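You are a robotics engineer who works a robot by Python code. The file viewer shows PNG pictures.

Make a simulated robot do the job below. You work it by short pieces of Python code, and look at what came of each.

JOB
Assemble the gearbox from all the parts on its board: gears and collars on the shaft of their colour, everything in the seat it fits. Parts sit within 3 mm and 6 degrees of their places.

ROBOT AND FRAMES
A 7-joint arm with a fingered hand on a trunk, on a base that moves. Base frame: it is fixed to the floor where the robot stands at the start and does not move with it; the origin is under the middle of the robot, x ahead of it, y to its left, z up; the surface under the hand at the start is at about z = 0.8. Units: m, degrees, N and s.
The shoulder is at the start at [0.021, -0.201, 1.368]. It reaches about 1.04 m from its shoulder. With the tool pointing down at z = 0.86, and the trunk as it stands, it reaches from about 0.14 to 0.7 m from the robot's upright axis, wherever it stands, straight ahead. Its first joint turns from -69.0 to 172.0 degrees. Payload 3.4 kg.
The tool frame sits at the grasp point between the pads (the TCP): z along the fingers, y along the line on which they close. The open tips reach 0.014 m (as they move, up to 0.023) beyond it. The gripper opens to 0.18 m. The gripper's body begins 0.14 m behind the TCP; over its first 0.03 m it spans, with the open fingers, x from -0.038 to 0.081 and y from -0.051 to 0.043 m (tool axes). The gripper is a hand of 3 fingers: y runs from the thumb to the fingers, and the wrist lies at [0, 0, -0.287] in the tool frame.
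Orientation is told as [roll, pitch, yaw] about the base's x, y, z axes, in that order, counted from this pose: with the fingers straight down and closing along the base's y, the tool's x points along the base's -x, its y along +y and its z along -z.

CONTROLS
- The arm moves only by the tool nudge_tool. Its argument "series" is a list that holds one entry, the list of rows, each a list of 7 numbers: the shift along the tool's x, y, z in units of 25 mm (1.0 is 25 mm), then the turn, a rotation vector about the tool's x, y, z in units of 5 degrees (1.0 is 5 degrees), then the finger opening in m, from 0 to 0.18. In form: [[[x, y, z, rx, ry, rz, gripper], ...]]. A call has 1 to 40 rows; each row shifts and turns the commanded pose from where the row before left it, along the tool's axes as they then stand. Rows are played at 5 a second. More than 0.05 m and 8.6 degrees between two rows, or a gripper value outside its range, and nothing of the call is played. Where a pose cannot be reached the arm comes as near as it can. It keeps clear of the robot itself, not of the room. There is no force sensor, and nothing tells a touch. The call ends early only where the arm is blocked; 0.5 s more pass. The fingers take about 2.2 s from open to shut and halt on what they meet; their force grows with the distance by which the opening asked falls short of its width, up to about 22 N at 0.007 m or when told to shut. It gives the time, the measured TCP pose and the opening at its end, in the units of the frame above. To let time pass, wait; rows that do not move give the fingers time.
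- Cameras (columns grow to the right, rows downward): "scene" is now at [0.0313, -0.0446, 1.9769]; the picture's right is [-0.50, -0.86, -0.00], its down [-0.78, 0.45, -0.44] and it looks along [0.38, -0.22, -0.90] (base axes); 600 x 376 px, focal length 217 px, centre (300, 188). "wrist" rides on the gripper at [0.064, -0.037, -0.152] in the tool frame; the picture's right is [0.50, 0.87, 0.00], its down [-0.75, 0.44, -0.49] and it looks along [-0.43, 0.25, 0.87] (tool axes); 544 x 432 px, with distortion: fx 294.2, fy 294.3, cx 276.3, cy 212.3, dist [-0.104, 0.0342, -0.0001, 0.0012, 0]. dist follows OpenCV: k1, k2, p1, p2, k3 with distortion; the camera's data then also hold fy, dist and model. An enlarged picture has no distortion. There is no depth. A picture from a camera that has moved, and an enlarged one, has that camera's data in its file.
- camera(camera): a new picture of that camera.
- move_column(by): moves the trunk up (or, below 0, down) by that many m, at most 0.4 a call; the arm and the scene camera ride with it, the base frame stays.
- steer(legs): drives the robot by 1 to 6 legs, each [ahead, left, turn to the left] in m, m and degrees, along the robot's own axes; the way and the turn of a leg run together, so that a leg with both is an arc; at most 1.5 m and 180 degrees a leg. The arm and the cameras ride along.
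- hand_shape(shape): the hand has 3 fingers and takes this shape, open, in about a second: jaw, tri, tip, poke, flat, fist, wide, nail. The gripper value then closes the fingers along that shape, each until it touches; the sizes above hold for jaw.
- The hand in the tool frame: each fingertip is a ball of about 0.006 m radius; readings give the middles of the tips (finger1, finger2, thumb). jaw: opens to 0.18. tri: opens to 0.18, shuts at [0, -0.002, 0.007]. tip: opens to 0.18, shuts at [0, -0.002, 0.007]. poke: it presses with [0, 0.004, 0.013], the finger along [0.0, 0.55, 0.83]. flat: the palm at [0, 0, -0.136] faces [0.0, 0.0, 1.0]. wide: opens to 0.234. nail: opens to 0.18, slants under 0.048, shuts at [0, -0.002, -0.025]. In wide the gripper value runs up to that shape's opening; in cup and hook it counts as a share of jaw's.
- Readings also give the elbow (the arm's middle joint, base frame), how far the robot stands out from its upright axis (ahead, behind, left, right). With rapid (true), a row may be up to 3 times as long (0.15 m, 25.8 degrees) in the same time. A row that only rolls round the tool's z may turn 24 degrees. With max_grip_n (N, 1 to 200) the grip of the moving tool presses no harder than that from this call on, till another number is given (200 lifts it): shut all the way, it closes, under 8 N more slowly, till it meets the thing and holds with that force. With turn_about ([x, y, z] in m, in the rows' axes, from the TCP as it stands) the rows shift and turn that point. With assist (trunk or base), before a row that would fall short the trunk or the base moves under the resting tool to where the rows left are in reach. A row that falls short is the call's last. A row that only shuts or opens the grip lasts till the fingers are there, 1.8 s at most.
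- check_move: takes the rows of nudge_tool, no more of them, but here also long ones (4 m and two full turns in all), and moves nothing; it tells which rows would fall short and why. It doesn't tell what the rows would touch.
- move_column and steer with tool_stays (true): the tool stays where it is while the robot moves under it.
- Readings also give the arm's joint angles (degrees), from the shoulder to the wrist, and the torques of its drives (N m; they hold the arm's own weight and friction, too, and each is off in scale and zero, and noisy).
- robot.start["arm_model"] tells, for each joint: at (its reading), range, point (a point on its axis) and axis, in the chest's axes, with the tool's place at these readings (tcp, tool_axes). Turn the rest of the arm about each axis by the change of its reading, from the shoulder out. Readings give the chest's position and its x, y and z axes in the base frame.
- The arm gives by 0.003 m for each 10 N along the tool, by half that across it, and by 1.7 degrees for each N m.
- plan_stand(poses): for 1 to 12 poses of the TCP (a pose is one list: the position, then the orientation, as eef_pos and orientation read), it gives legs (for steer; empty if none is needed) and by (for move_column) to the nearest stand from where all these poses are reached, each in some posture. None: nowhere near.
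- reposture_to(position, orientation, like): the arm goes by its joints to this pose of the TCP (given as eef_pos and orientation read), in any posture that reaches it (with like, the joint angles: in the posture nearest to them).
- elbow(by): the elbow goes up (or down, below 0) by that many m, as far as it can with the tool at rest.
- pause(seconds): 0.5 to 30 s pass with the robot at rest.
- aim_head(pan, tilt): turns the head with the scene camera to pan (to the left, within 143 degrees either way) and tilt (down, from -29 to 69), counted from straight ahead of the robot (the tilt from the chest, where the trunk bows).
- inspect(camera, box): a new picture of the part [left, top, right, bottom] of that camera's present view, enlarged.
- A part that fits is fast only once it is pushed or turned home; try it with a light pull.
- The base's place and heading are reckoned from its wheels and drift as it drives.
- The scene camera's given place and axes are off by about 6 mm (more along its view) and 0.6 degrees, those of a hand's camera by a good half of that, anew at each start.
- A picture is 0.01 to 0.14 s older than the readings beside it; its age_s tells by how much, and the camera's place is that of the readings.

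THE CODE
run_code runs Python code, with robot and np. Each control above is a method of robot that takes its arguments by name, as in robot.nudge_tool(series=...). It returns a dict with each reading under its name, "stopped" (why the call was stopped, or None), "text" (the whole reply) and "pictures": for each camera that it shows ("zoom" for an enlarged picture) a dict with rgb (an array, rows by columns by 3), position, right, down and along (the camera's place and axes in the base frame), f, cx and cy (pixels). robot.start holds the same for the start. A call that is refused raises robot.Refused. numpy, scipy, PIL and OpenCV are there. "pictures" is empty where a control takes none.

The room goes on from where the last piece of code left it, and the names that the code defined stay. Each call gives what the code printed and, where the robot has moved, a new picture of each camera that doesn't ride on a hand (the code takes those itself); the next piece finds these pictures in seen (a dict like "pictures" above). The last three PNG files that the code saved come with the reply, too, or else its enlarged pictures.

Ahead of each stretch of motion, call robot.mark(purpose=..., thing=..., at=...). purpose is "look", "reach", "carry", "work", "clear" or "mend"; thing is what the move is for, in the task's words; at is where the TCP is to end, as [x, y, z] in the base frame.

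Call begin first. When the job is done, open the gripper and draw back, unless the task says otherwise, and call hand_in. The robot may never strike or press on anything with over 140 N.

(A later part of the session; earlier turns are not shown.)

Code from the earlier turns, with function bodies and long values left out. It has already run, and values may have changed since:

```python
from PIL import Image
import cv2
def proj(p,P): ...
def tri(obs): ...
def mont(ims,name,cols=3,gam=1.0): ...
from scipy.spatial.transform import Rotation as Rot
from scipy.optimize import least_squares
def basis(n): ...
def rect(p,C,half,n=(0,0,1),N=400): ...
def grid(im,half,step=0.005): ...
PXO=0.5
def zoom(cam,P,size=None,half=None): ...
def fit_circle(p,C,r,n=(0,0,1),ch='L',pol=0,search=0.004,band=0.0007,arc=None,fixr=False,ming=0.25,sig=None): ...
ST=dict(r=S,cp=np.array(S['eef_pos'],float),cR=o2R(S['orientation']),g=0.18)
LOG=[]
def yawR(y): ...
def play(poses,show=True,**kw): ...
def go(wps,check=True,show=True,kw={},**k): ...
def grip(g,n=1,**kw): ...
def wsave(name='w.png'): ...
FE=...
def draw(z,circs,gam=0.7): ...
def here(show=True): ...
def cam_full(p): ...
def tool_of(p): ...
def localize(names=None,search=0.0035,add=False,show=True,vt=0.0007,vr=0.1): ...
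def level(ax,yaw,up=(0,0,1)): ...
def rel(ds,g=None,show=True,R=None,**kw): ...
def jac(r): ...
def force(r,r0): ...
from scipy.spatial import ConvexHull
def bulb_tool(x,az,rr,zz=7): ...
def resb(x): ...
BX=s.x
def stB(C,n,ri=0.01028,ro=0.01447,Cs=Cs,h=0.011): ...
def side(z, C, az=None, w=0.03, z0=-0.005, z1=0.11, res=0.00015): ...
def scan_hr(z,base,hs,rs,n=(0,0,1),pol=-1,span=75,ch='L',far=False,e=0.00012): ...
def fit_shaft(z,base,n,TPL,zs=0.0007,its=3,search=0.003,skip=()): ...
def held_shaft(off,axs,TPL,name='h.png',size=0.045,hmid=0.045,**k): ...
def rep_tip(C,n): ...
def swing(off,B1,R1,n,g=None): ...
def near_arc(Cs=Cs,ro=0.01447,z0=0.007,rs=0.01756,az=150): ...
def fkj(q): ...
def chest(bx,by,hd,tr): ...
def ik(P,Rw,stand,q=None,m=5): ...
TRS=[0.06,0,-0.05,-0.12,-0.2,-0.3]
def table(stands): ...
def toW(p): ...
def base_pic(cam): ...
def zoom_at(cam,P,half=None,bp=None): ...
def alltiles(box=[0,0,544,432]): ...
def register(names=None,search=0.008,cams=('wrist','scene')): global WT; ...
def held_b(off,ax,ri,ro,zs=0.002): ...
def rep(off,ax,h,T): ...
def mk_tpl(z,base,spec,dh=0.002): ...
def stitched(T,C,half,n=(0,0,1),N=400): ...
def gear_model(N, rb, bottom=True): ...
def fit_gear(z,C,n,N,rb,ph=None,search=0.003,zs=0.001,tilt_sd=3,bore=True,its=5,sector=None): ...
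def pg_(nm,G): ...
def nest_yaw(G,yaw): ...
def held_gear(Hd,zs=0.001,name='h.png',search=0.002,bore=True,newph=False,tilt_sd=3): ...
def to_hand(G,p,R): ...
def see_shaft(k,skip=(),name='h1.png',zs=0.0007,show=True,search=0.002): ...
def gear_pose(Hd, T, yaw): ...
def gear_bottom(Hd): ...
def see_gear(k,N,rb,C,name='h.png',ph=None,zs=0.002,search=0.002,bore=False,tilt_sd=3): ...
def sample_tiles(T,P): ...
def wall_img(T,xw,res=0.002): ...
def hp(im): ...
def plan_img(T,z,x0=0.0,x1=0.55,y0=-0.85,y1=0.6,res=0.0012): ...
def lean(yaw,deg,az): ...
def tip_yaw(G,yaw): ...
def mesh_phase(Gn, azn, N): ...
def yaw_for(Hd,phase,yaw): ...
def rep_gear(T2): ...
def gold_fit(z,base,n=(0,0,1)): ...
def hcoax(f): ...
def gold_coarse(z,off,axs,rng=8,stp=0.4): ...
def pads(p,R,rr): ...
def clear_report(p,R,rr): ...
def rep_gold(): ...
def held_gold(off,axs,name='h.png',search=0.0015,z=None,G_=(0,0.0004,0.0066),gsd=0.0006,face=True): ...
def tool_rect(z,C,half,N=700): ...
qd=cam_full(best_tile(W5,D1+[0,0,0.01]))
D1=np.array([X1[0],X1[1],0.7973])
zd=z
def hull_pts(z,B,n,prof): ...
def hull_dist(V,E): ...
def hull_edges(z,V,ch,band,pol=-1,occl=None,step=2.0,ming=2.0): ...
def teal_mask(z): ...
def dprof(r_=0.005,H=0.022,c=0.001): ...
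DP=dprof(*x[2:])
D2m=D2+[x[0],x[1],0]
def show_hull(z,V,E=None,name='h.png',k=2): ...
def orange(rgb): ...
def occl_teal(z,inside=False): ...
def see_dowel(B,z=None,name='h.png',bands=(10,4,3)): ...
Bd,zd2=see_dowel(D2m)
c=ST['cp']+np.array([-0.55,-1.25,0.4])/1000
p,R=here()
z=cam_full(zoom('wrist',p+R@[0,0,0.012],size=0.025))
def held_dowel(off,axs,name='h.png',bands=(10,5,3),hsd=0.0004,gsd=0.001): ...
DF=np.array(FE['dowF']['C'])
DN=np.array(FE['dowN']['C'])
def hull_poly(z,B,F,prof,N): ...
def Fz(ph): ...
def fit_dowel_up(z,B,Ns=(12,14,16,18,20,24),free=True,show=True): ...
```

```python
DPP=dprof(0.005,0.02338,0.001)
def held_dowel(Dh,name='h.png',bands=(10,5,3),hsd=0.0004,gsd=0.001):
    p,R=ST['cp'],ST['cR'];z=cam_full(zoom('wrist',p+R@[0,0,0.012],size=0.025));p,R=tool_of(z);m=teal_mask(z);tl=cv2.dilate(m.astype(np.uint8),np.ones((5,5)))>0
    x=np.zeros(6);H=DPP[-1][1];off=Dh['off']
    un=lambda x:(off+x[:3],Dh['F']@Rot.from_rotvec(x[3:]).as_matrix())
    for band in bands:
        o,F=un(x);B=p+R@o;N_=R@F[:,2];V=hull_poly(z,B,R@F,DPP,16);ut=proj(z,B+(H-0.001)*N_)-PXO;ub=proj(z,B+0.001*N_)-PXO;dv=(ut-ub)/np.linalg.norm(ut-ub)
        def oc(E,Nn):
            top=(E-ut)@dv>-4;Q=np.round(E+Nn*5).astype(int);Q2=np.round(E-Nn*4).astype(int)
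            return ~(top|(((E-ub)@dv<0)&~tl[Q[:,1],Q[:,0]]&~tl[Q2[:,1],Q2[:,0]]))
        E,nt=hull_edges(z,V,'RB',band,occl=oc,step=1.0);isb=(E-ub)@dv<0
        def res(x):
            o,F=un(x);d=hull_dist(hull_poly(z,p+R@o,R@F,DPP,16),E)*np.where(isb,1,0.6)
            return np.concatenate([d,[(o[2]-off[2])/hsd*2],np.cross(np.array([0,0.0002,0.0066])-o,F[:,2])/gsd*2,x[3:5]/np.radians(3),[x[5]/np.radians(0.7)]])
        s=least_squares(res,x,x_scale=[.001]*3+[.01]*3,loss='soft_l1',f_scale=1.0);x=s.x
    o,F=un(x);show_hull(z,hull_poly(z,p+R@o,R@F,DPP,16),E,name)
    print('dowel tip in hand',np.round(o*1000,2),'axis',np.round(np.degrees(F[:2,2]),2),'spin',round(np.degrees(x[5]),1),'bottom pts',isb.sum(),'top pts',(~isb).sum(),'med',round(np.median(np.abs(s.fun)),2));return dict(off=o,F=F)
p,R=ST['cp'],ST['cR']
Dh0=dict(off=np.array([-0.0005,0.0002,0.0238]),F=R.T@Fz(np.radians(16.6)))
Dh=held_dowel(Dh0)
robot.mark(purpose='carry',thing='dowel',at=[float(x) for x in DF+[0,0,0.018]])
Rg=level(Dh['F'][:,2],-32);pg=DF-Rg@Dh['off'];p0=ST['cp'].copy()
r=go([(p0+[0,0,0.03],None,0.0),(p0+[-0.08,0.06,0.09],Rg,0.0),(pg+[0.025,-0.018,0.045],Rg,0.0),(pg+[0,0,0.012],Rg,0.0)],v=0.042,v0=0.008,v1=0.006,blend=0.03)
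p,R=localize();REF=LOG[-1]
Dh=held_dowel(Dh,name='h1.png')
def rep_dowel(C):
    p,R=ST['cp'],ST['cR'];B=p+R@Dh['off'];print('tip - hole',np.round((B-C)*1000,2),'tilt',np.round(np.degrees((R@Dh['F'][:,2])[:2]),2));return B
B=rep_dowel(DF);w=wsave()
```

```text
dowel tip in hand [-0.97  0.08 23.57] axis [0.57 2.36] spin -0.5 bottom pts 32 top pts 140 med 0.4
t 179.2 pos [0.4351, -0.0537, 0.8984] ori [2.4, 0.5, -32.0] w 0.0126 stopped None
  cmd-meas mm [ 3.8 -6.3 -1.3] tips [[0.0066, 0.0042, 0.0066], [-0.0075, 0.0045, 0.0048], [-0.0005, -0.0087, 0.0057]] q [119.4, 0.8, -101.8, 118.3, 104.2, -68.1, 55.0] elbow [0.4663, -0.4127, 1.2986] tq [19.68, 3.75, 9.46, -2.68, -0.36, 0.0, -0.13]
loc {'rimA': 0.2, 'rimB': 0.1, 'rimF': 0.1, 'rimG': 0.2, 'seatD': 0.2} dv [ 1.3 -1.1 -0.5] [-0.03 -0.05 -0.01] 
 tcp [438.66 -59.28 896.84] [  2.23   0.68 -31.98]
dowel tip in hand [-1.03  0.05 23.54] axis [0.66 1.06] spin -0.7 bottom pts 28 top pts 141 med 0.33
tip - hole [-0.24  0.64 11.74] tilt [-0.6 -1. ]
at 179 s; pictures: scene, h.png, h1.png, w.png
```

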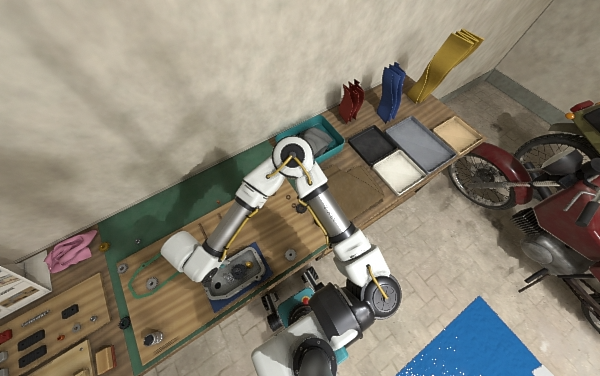

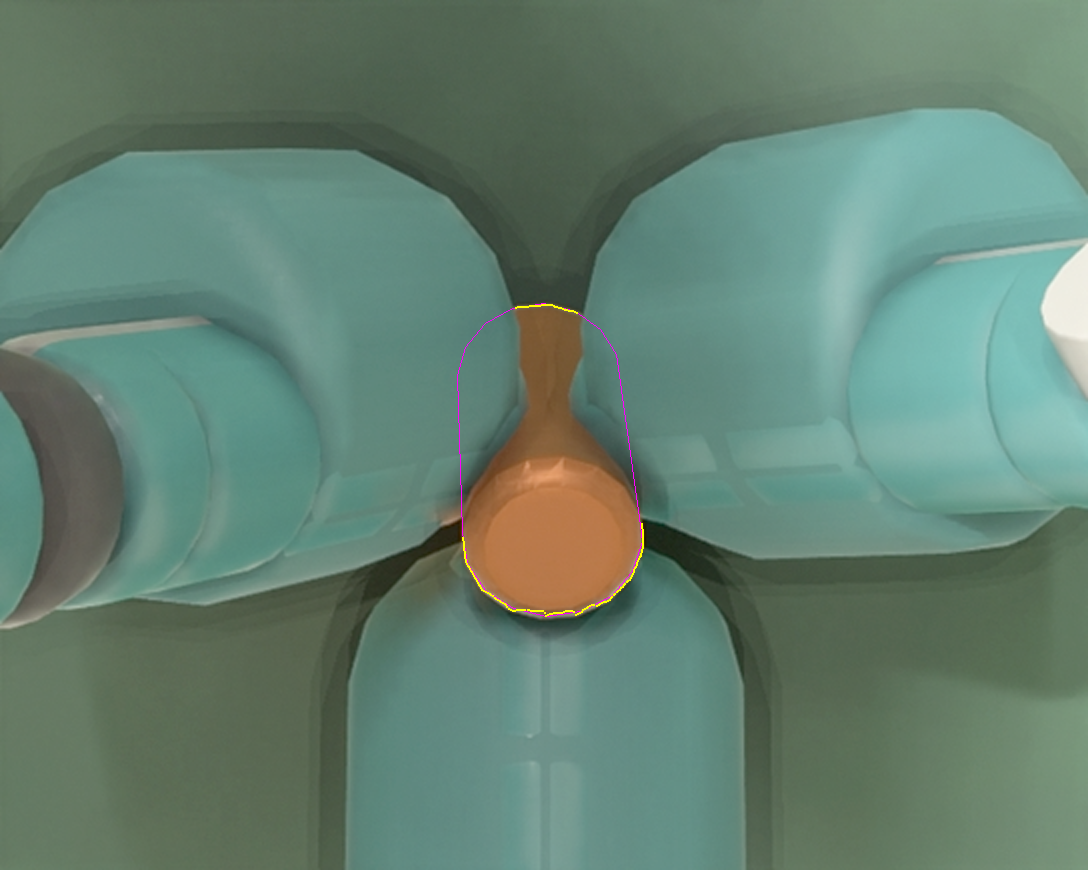

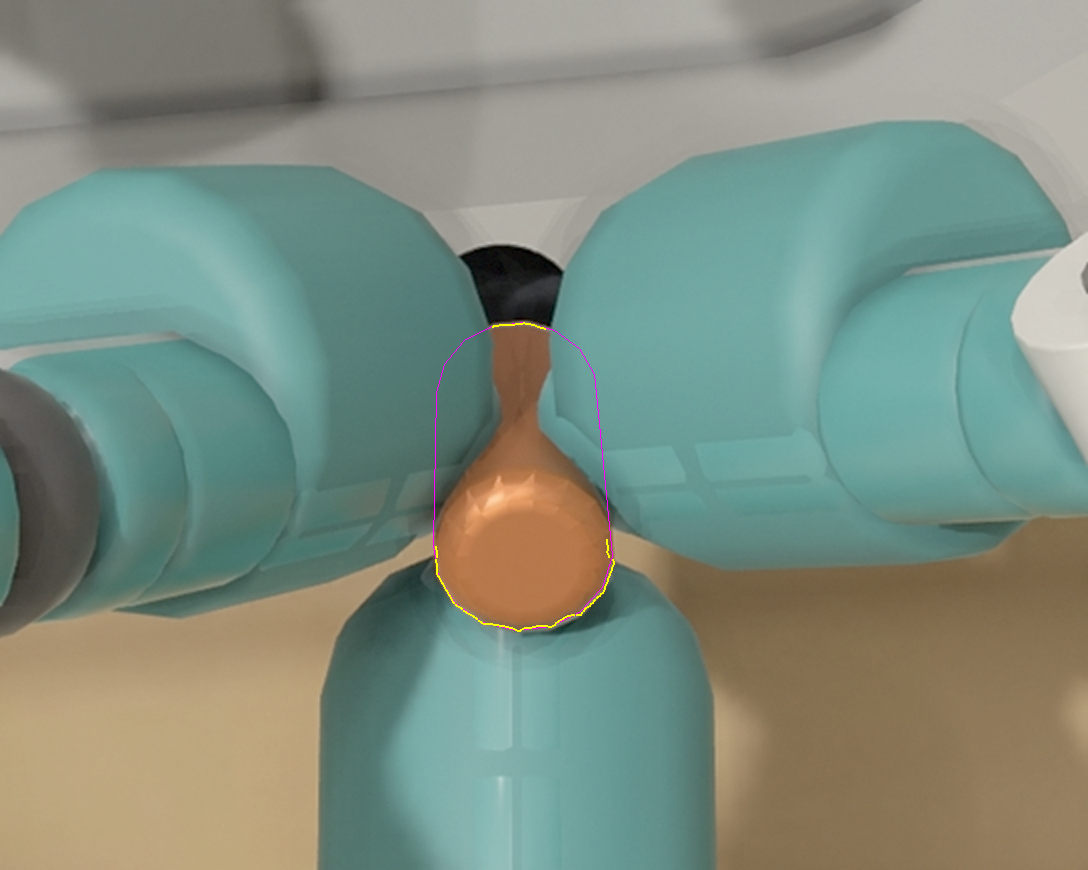

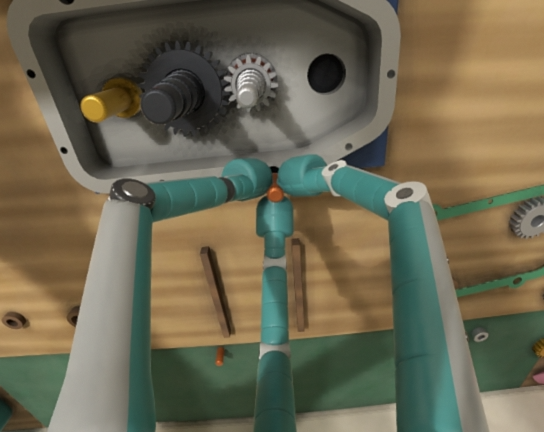

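```python
z=cam_full(zoom('wrist',DF,size=0.02));d=z['position']-DF;az=np.degrees(np.arctan2(d[1],d[0]))
f=fit_circle(z,DF,0.00534,pol=1,search=0,arc=[az-32,az+32],band=0.0007,fixr=True);print('hole seen',np.round((f['C']-DF)*1000,2),f['frac'])
Rg=level(Dh['F'][:,2],ST['cR']);Rg=ST['cR']@Rot.from_rotvec(0.6*Rot.from_matrix(ST['cR'].T@Rg).as_rotvec()).as_matrix()
r=play(swing(Dh['off'],DF+[0,0,0.002],Rg,3),show=False)
p,R=localize();B=rep_dowel(DF);print(force(LOG[-1],REF));REF=LOG[-1]
z=cam_full(zoom('wrist',DF+[0,0,0.01],size=0.02));Image.fromarray(cv2.resize(draw(z,[(DF,0.00534)]),None,fx=1.5,fy=1.5,interpolation=cv2.INTER_CUBIC)).save('h.png')
```

```text
hole seen [-0.05  0.03  0.  ] 0.9375
loc {'rimA': 0.2, 'rimB': 0.1, 'rimF': 0.2, 'rimG': 0.2, 'seatD': 0.2} dv [ 1.2 -0.7  1.2] [-0.02  0.    0.03] 
 tcp [440.38 -59.51 887.09] [  1.76   0.71 -32.  ]
tip - hole [1.36 0.26 1.98] tilt [-0.32 -0.62]
[-0.3 -0.8  0.9]
at 180 s; pictures: scene, h.png
```

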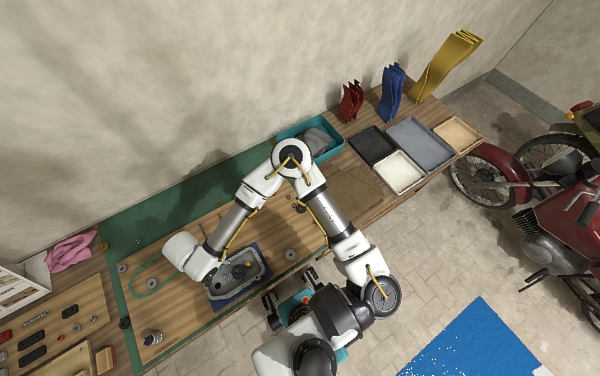

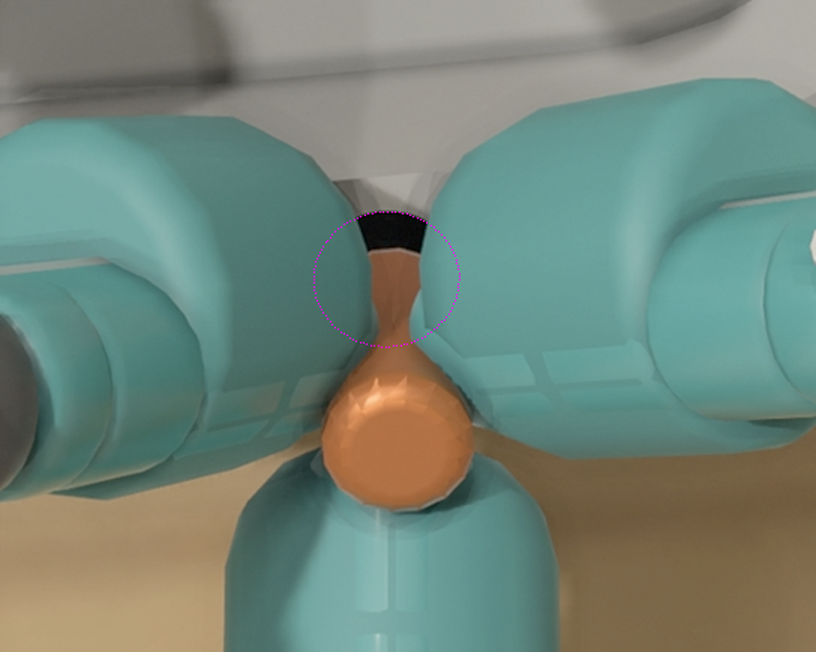

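```python
r=rel([[-1.3,-0.25,-1.1]],show=False)
p,R=localize();B=rep_dowel(DF);print(force(LOG[-1],REF))
z=cam_full(zoom('wrist',DF+[0,0,0.01],size=0.02));Image.fromarray(cv2.resize(draw(z,[(DF,0.00534)]),None,fx=1.5,fy=1.5,interpolation=cv2.INTER_CUBIC)).save('h.png')
```

```text
loc {'rimA': 0.2, 'rimB': 0.1, 'rimF': 0.2, 'rimG': 0.2, 'seatD': 0.1} dv [0.9 0.6 0.2] [-0.02  0.03 -0.  ] 
 tcp [439.05 -60.09 886.19] [  1.76   0.64 -31.96]
tip - hole [ 0.06 -0.34  1.09] tilt [-0.39 -0.58]
[-0.   0.1 -0.5]
at 181 s; pictures: scene, h.png
```

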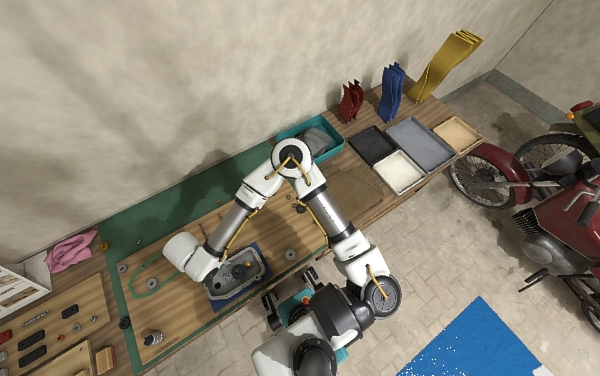

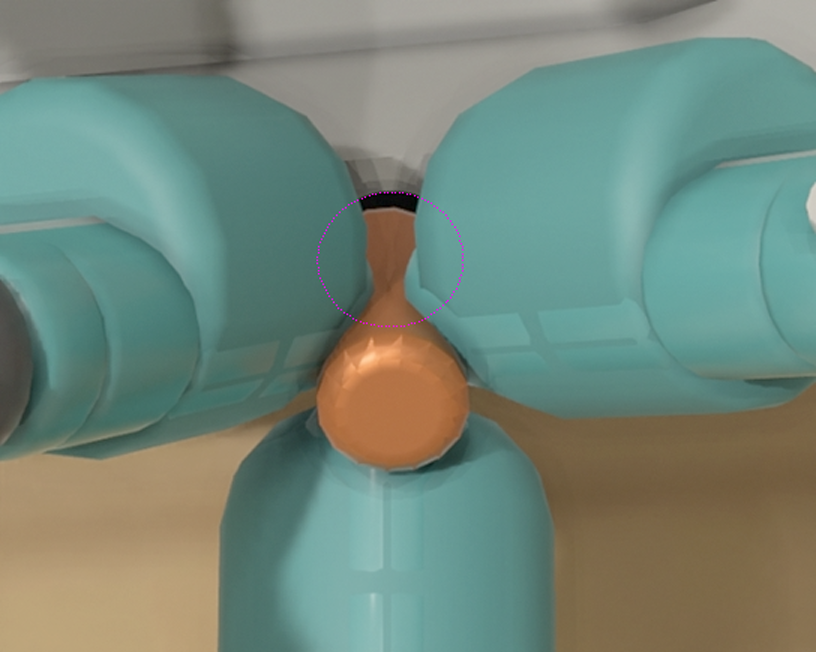

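```python
REF=LOG[-1]
r=rel([[-0.15,0.25,-1.3],[-0.2,0.3,-2.7],[-0.2,0.3,-4.1]],show=False);cmd=(ST['cp'].copy(),ST['cR'].copy())
p,R=localize();B=rep_dowel(DF);print(force(LOG[-1],REF),np.round((cmd[0]-p)*1000,2))
z=cam_full(zoom('wrist',DF+[0,0,0.01],size=0.02));_=show_hull(z,hull_poly(z,p+R@Dh['off'],R@Dh['F'],DPP,16))
```

```text
loc {'rimA': 0.2, 'rimB': 0.1, 'rimF': 0.1, 'rimG': 0.1, 'seatD': 0.2} dv [1.  0.1 0.6] [-0.07  0.02 -0.04] 
 tcp [438.9  -59.56 882.21] [  1.77   0.68 -31.99]
tip - hole [-0.1   0.2  -2.89] tilt [-0.36 -0.61]
[0.3 0.1 0.2] [-0.05 -0.23 -0.12]
at 182 s; pictures: scene, h.png
```

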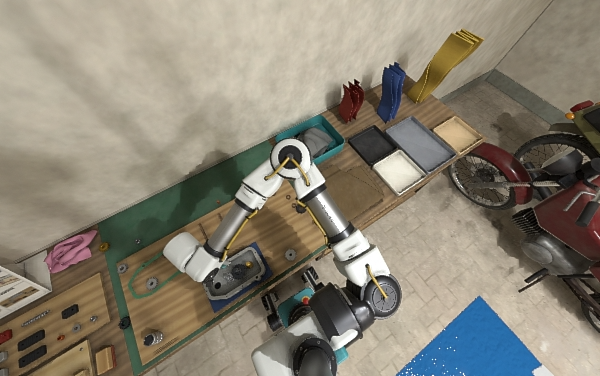

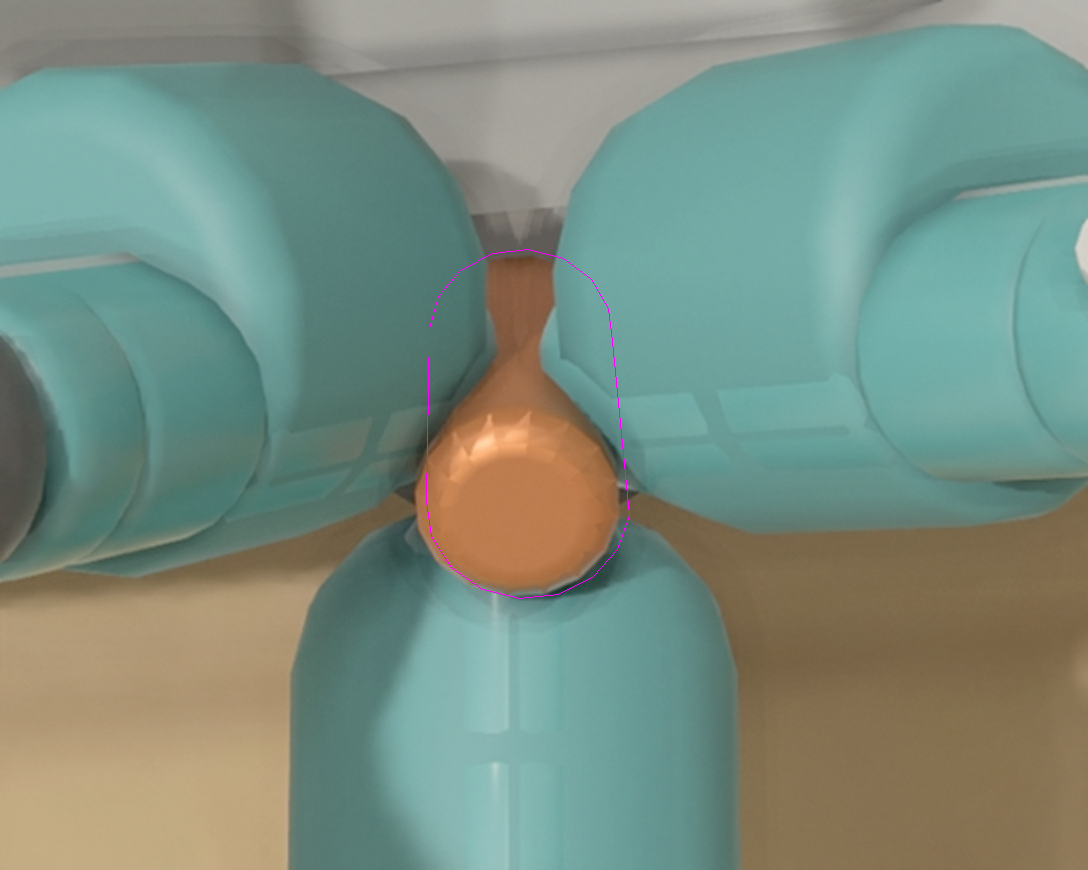

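```python
ST['cp'],ST['cR']=cmd
r=rel([[-0.1,-0.2,-2.0],[-0.2,-0.4,-4.0]],show=False);cmd=(ST['cp'].copy(),ST['cR'].copy())
p,R=localize();B=rep_dowel(DF);print(force(LOG[-1],REF),np.round((cmd[0]-p)*1000,2))
z=cam_full(zoom('wrist',DF+[0,0,0.01],size=0.02));_=show_hull(z,hull_poly(z,p+R@Dh['off'],R@Dh['F'],DPP,16))
```

```text
loc {'rimA': 0.2, 'rimB': 0.1, 'rimF': 0.1, 'rimG': 0.1, 'seatD': 0.2} dv [ 1.  -0.2  0.8] [-0.01  0.12  0.02] 
 tcp [439.2  -60.06 878.17] [  1.75   0.65 -31.99]
tip - hole [ 0.21 -0.31 -6.93] tilt [-0.38 -0.57]
[0.4 0.5 1. ] [-0.55 -0.13 -0.08]
at 183 s; pictures: scene, h.png
```

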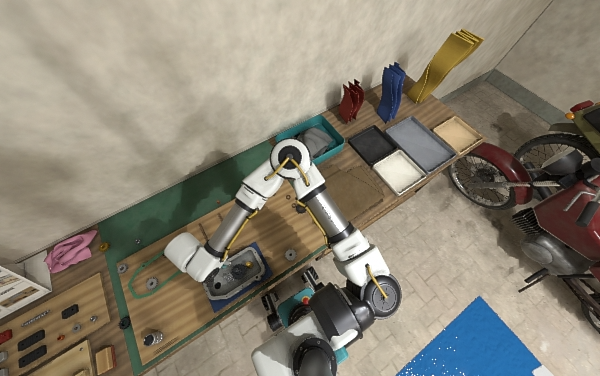

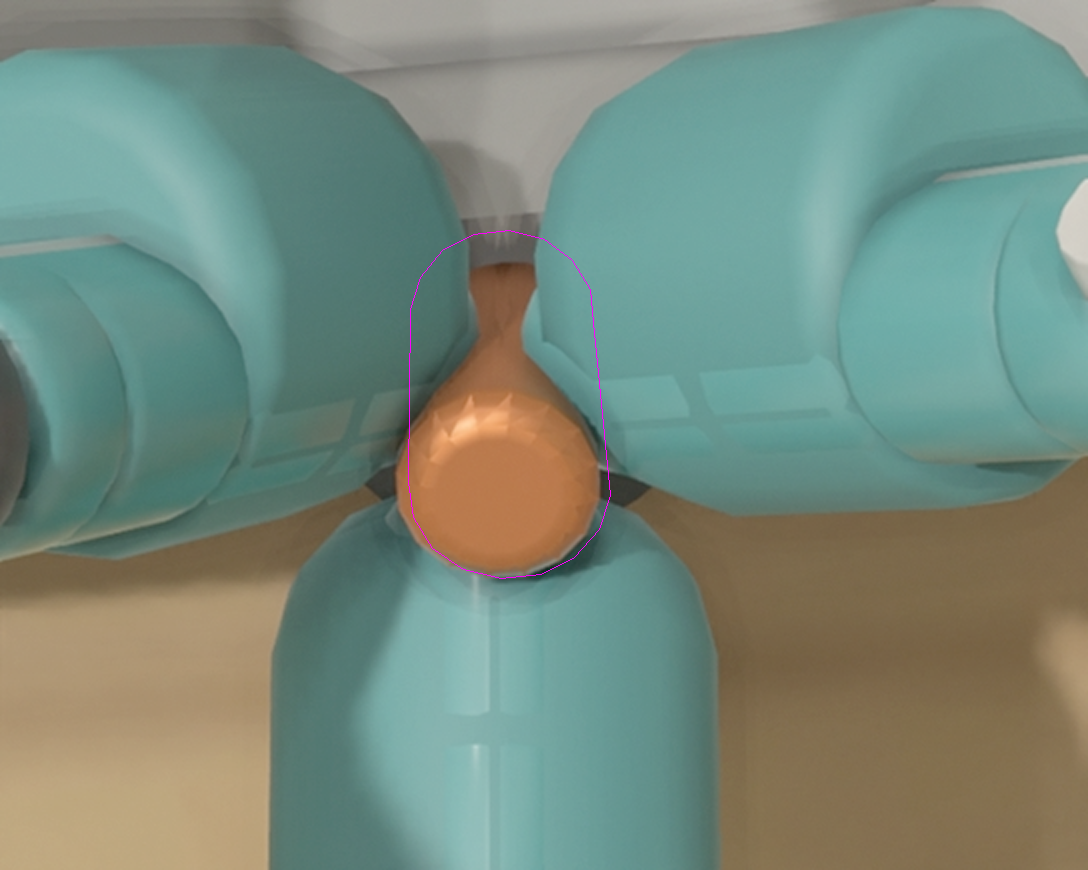

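```python
ST['cp'],ST['cR']=cmd
robot.mark(purpose='clear',thing='dowel',at=[float(x) for x in cmd[0]+[0,0,0.03]])
r=play([(cmd[0],cmd[1],0.022)],show=False)
r=go([(cmd[0]+[0,0,0.028],None,0.022)],v=0.016,v0=0.008,v1=0.016,show=False)
p,R=localize()
z=cam_full(zoom('wrist',DF+[0,0,0.008],size=0.02))
def dowel_top(z,C,name='h.png'):
    best=None
    x=np.array([0,0,-0.009])
    for band in(14,6,3):
        B=C+x;V=hull_pts(z,B,(0,0,1),DPP);ut=proj(z,B+[0,0,0.0224])-PXO;ub=proj(z,B)-PXO;dv=(ut-ub)/np.linalg.norm(ut-ub)
        E,nt=hull_edges(z,V,lambda c:orange(c)*1.5,band,occl=lambda E,Nn:(E-ut)@dv<-15,step=1.5)
        s=least_squares(lambda x:np.concatenate([hull_dist(hull_pts(z,C+x,(0,0,1),DPP),E),x[:2]/0.00005]),x,x_scale=0.001,loss='cauchy',f_scale=0.7);x=s.x
    show_hull(z,hull_pts(z,C+x,(0,0,1),DPP),E,name);print('dowel foot - hole mouth',np.round(x*1000,2));return x
x=dowel_top(z,DF)
TG={'dow1':[([0.7236,-0.14,0.82],yawR(-32))],'dowN':[([0.329,-0.167,0.875],yawR(0)),([0.329,-0.167,0.93],yawR(0))],
'goldg':[([0.773,0.359,0.812],yawR(0)),([0.773,0.359,0.85],yawR(0))],'gseat':[([0.387,-0.159,0.86],yawR(0)),([0.387,-0.159,0.93],yawR(0))],
's18':[([0.636,0.298,0.826],yawR(-57))],'seatS':[([0.3825,-0.071,0.87],yawR(-57)),([0.3825,-0.071,0.94],yawR(-57))],
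'b24':[([0.5,-0.462,0.826],yawR(0))],'seatB':[([0.385,-0.113,0.87],yawR(30)),([0.385,-0.113,0.94],yawR(30))],
's21':[([0.519,0.209,0.826],yawR(-57))],'b18':[([0.4375,0.334,0.812],yawR(0))],'s24':[([0.344,-0.32,0.826],yawR(-57))],
'scol':[([0.725,0.23,0.812],yawR(-30))],'bcol':[([0.768,-0.328,0.812],yawR(0))],'drum':[([0.325,0.235,0.87],yawR(-57)),([0.325,0.235,0.95],yawR(-57))],'seatD':[([0.38,-0.02,0.89],yawR(-57)),([0.38,-0.02,0.96],yawR(-57))]}
print(TRS);table([(0.05,0.36,0),(0.05,0.32,0),(0.05,0.28,0),(0.05,0.24,0),(0.05,0.2,0),(0.05,0.15,0)])
```

```text
loc {'rimA': 0.2, 'rimB': 0.1, 'rimF': 0.1, 'rimG': 0.2, 'seatD': 0.3} dv [ 1.5 -0.4  1.2] [-0.1   0.06  0.03] 
 tcp [438.91 -59.68 906.15] [  1.79   0.69 -32.  ]
dowel foot - hole mouth [ 0.01 -0.05 -9.01]
[0.06, 0, -0.05, -0.12, -0.2, -0.3]
dow1    ..####            .#####            .#####            ######            ######            ######          
dowN    ######            ###...            ##....            #.....            #.....            ......          
goldg   ...###            ...###            ....##            ....##            .....#            ......          
gseat   ######            ######            ####..            ###...            ##....            #.....          
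s18     ######            ######            ######            ######            ######            ######          
seatS   ###...            ##....            #.....            #.....            #.....            #.....          
b24     ....##            ...###            .#####            ######            ######            ######          
seatB   ######            ###...            ##....            #.....            #.....            #.....          
s21     ######            ######            ######            ######            ######            ######          
b18     #####.            ######            ######            ######            ######            ######          
s24     ######            ######            ######            ######            ######            ####..          
scol    ######            ######            ######            .#####            .#####            ..####          
bcol    ......            ......            ......            .....#            ....##            ....##          
drum    ......            ......            ......            #.....            #.....            ###...          
seatD   #.....            #.....            #.....            ......            ......            ......
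at 185 s; pictures: scene, h.png
```

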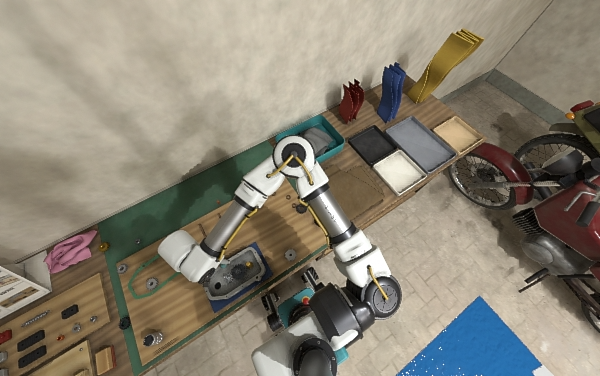

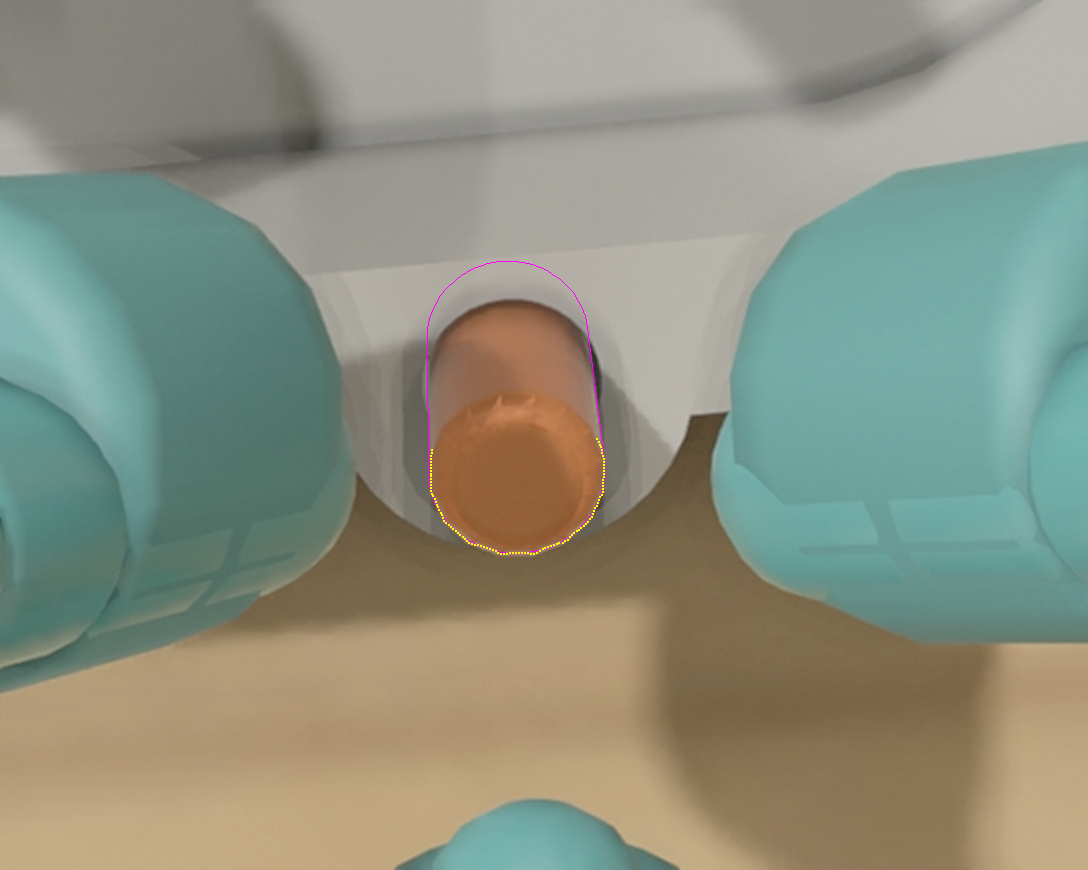

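```python
table([(0.05,0.44,0),(0.05,0.40,0),(0.02,0.40,0),(0.02,0.36,0),(0.0,0.30,0),(0.0,0.2,0),(0.02,0.15,0)])
table([(0.05,-0.24,0),(0.02,-0.24,0),(0.02,-0.1,0),(0.0,0.0,0),(0.0,0.1,0),(-0.03,0.2,0),(0.02,0.24,0)])
```

```text
dow1    ....##            ...###            ....##            ...###            ...###            ..####            .#####          
dowN    ######            ######            ######            ######            ######            ##....            #.....          
goldg   ..####            ..####            ...###            ....##            .....#            ......            ......          
gseat   ######            ######            ######            ######            ######            ####..            ##....          
s18     ######            ######            ######            ######            ######            .#####            .#####          
seatS   ######            ######            ######            #####.            ####..            ##....            #.....          
b24     ......            ......            ......            .....#            ...###            ######            ######          
seatB   ######            ######            ######            ######            ######            ###...            ##....          
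s21     ######            ######            ######            ######            ######            ######            ######          
b18     ####..            ####..            #####.            ######            ######            ######            ######          
s24     ######            ######            ######            ######            ######            ######            #####.          
scol    ######            ######            .#####            .#####            ..####            ...###            ...###          
bcol    ......            ......            ......            ......            ......            ......            .....#          
drum    ......            ......            ......            ......            #.....            ###...            ####.#          
seatD   ####.#            ###...            ####..            ###...            ###...            ##....            #.....          
dow1    ..####            ...###            .#####            .#####            .#####            ...###            ..####          
dowN    ###...            ####..            #.....            #.....            #.....            ###...            ##....          
goldg   ......            ......            ......            ......            ......            ......            .....#          
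gseat   ######            ######            ###...            ###...            ###...            #####.            ####..          
s18     ......            ......            ......            ......            ...###            ..####            ######          
seatS   ######            ######            ####.#            ###...            ##....            ####..            ##....          
b24     #####.            ######            ######            ######            ######            .#####            .#####          
seatB   ######            ######            ###...            ###...            ##....            ####..            ###...          
s21     ......            ......            ....##            ######            ######            ######            ######          
b18     ......            ......            ......            ......            ######            ######            ######          
s24     ##....            ###...            ###...            ###...            ####..            ######            ######          
scol    ......            ......            ......            ......            .....#            ....##            ..####          
bcol    ..####            ...###            ...###            ....##            .....#            ......            ......          
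drum    ......            ......            ......            ######            ######            ####.#            #.....          
seatD   ######            ######            ######            ####..            ##....            ###...            #.....
at 185 s; pictures: none, as the robot has not moved
```

```python
z=cam_full(zoom('wrist',D1+[0,0,0.01],half=45))
ims=[draw(z,[(D1,0.005),(D1+[0,0,0.022],0.005)])]
for q in(z,qd): ims.append(grid(rect(q,[D1[0],D1[1],0.8117],0.05,N=435),0.05))
mont(ims,'h.png',cols=3,gam=0.8)
for rr in(9.7,15):
  for hb in(17,18.5):
    P=bulb_tool(BX,60,rr,zz=0)*1000;h=hb-P[:,2]*9.2/12.8;print(rr,hb,'reach toward edge under board top:',P[h<14.9,0].max().round(1))
```

```text
9.7 17 reach toward edge under board top: 19.6
9.7 18.5 reach toward edge under board top: 19.6
15 17 reach toward edge under board top: 22.3
15 18.5 reach toward edge under board top: 22.3
at 185 s; pictures: h.png
```

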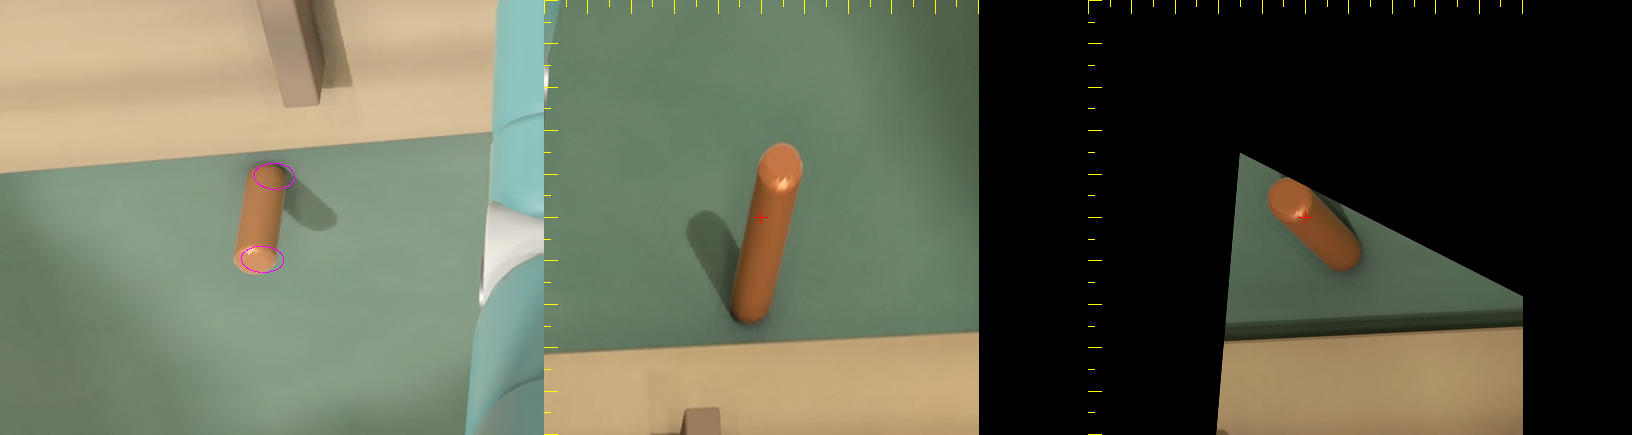

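```python
X,e=tri([(z,255,262),(qd,471,408)]);print(X,e)
D1=np.array([X[0],X[1],0.7973]);RD=yawR(-27.2);pd=D1+[0,0,0.0242]
robot.mark(purpose='reach',thing='dowel',at=[float(x) for x in pd])
p0=ST['cp'].copy()
r=go([(p0+[0.04,-0.012,0.012],None,0.022),(pd+[-0.025,0.007,0.06],RD,0.022),(pd+[0,0,0.022],RD,0.022)],v=0.042,v0=0.015,v1=0.007,blend=0.035)
p,R=here();Bd,zd=see_dowel(D1,bands=(20,6,3));print('dowel - tcp',np.round((Bd-p)*1000,2))
```

```text
[ 0.7222559  -0.14131174  0.82089004] [0.0001848017101685107, 0.0001848017101686923]
t 187.8 pos [0.7185, -0.135, 0.8438] ori [-0.3, 0.0, -27.2] w 0.023 stopped None
  cmd-meas mm [ 3.8 -6.3 -0.3] tips [[0.0146, 0.0089, 0.0078], [-0.0145, 0.0086, 0.0075], [0.001, -0.0176, 0.0069]] q [104.8, 1.7, -106.2, 71.9, 103.1, -78.0, 5.0] elbow [0.4909, -0.4169, 1.2015] tq [27.65, 2.39, 8.58, -1.91, -0.48, 0.16, 0.03]
tcp [ 721.51 -142.45  843.01] [ -0.41   0.11 -27.19]
dowel [ 722.75 -142.38  797.3 ] 195 198 0.23
dowel - tcp [  1.24   0.07 -45.71]
at 188 s; pictures: scene, h.png
```

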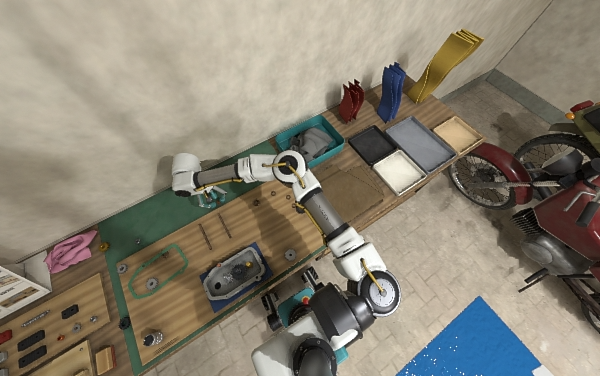

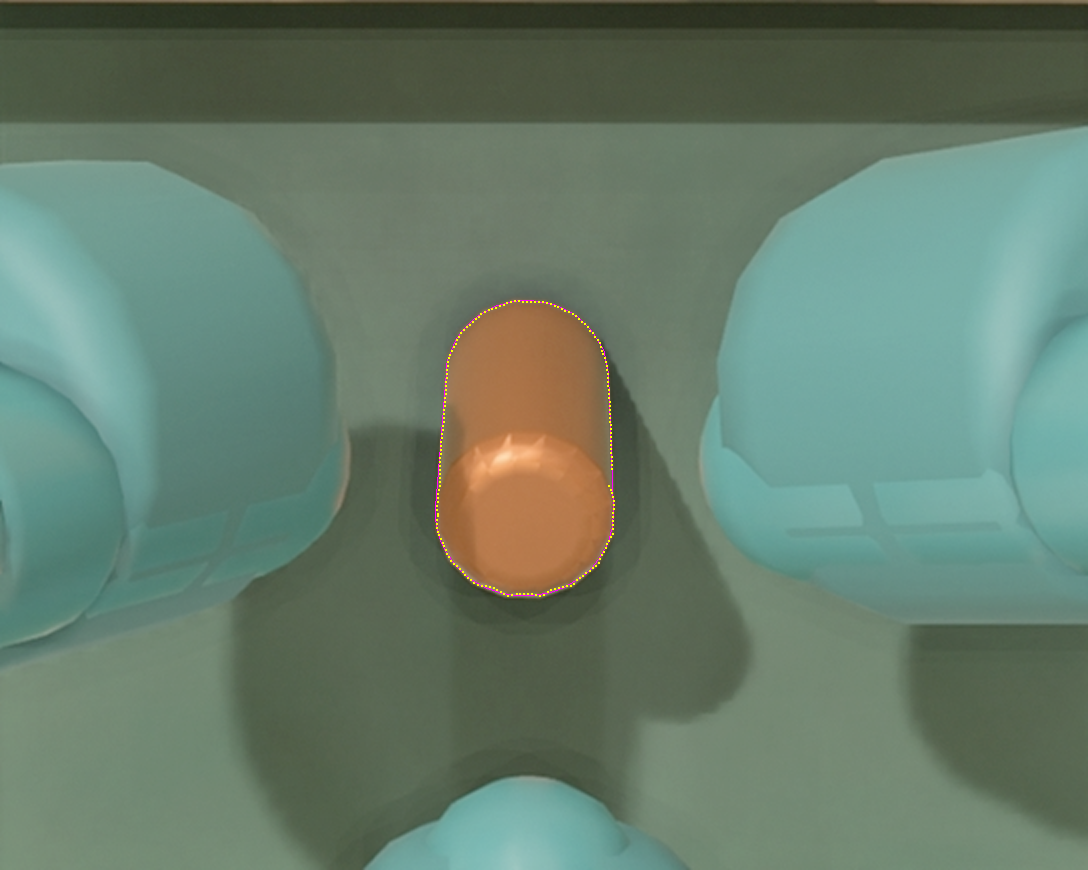

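```python
pd=Bd+[0,0,0.0242]-RD@np.array([-0.0004,0.0003,0])
r=go([(pd+[0,0,0.012],RD,0.02),(pd,RD,0.017)],v=0.012,v0=0.008,v1=0.005,blend=0.005,show=False)
p,R=here();Bd,zd2=see_dowel(Bd);print('dowel in tool',np.round(R.T@(Bd-p)*1000,2))
c_,N_,x=fit_dowel_up(zd2,Bd,Ns=(16,));phD=x[2]
```

```text
tcp [ 723.34 -142.39  822.15] [  0.16   0.14 -27.13]
dowel [ 723.2  -142.17  797.3 ] 203 203 0.27
dowel in tool [ 0.16  0.06 24.85]
[(np.float64(16.8), 16, [0.03, -0.01, 12.27, 5.02, 23.04]), (np.float64(16.8), 16, [0.03, -0.01, 12.27, 5.02, 23.04]), (np.float64(16.8), 16, [0.03, -0.01, 12.27, 5.02, 23.04]), (np.float64(26.8), 16, [-0.01, 0.02, -0.39, 4.99, 23.1])]
at 189 s; pictures: scene, h.png
```

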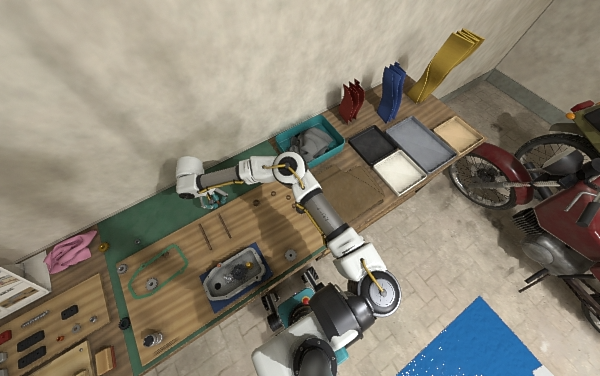

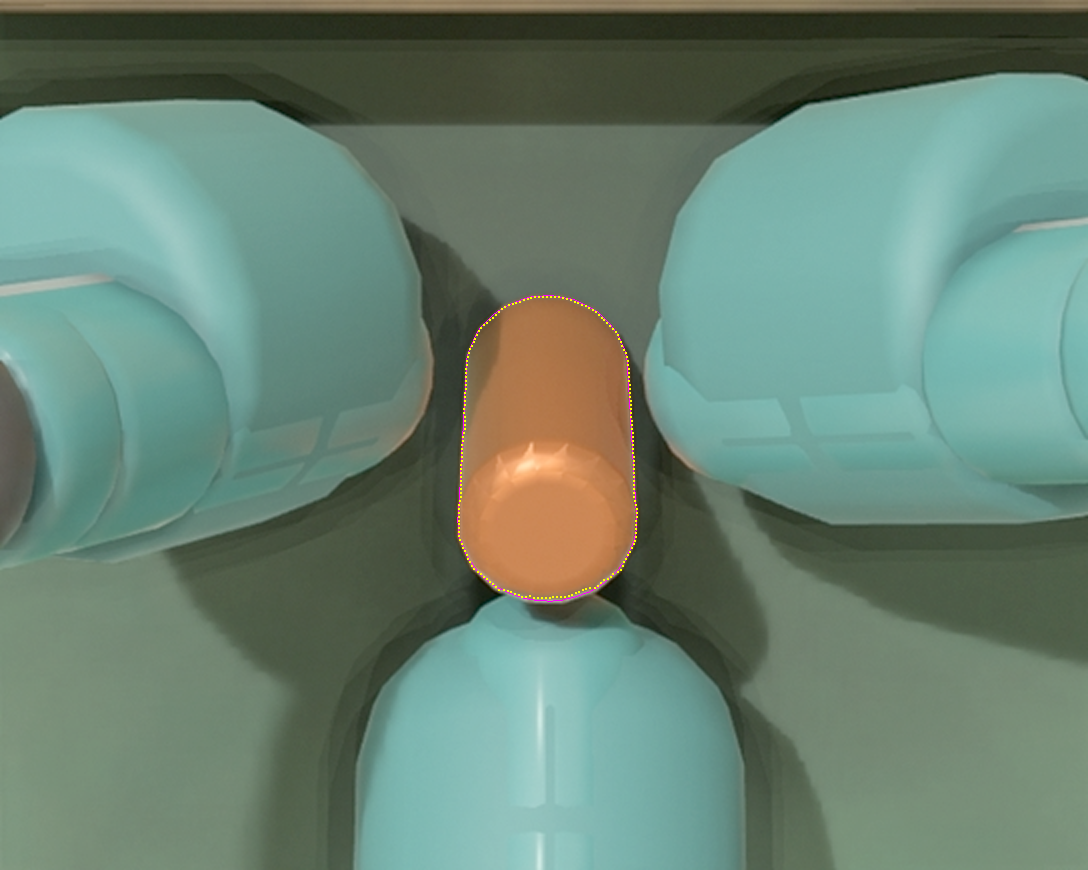

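```python
r=grip(0.0,max_grip_n=14)
p,R=here()
Dh0=dict(off=np.array([-0.0003,0.0002,0.0244]),F=R.T@Fz(phD));Dh=held_dowel(Dh0)
robot.mark(purpose='carry',thing='dowel',at=[float(x) for x in DN+[0,0,0.018]])
p0=ST['cp'].copy()
r=go([(p0+[0,0,0.045],None,0.0),(np.array([0.56,-0.2,0.95]),None,0.0)],v=0.042,v0=0.008,v1=0.015,blend=0.025)
p,R=here();Dh=held_dowel(Dh,name='h1.png')
s0=robot.start['pictures']['scene'];Image.fromarray(cv2.resize(s0['rgb'],None,fx=2,fy=2,interpolation=cv2.INTER_CUBIC)).save('s0.png')
for y in(0.3,0.5,0.7,0.9):print(y,[np.round(proj(s0,np.array([x,y,0.]))*2) for x in(-0.25,0.05,0.33)])
```

```text
t 190.0 pos [0.7189, -0.1358, 0.8219] ori [0.1, -0.1, -27.1] w 0.0081 stopped None
  cmd-meas mm [ 4.4 -6.6  0.3] tips [[0.0081, 0.0038, 0.0065], [-0.0056, 0.0035, 0.0065], [0.0004, -0.0083, 0.0053]] q [104.1, 1.7, -108.2, 72.4, 102.9, -75.3, 5.2] elbow [0.4922, -0.418, 1.1961] tq [27.87, 1.47, 8.69, -2.17, -0.42, 0.08, -0.1]
tcp [ 722.22 -141.24  822.14] [  0.21   0.09 -27.13]
dowel tip in hand [ 1.000e-02 -1.000e-02  2.429e+01] axis [0.38 2.31] spin 0.4 bottom pts 36 top pts 140 med 0.38
t 192.3 pos [0.5566, -0.1946, 0.9517] ori [0.1, -0.1, -27.1] w 0.008 stopped None
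  cmd-meas mm [ 3.4 -5.4 -1.7] tips [[0.0087, 0.0053, 0.0079], [-0.0056, 0.0035, 0.0065], [0.0004, -0.0083, 0.0053]] q [121.5, 20.1, -102.6, 114.0, 110.0, -77.7, 26.5] elbow [0.4506, -0.5391, 1.3032] tq [23.21, 1.62, 9.56, -3.24, -0.37, -0.05, -0.07]
tcp [ 559.22 -201.43  948.65] [  0.2    0.07 -27.21]
dowel tip in hand [-0.27  0.15 24.26] axis [0.57 2.54] spin 2.0 bottom pts 38 top pts 140 med 0.41
0.3 [array([560., 713.]), array([524., 632.]), array([495., 565.])]
0.5 [array([510., 748.]), array([477., 662.]), array([450., 592.])]
0.7 [array([458., 785.]), array([428., 694.]), array([403., 620.])]
0.9 [array([403., 824.]), array([375., 728.]), array([353., 650.])]
at 192 s; pictures: scene, h.png, h1.png, s0.png
```

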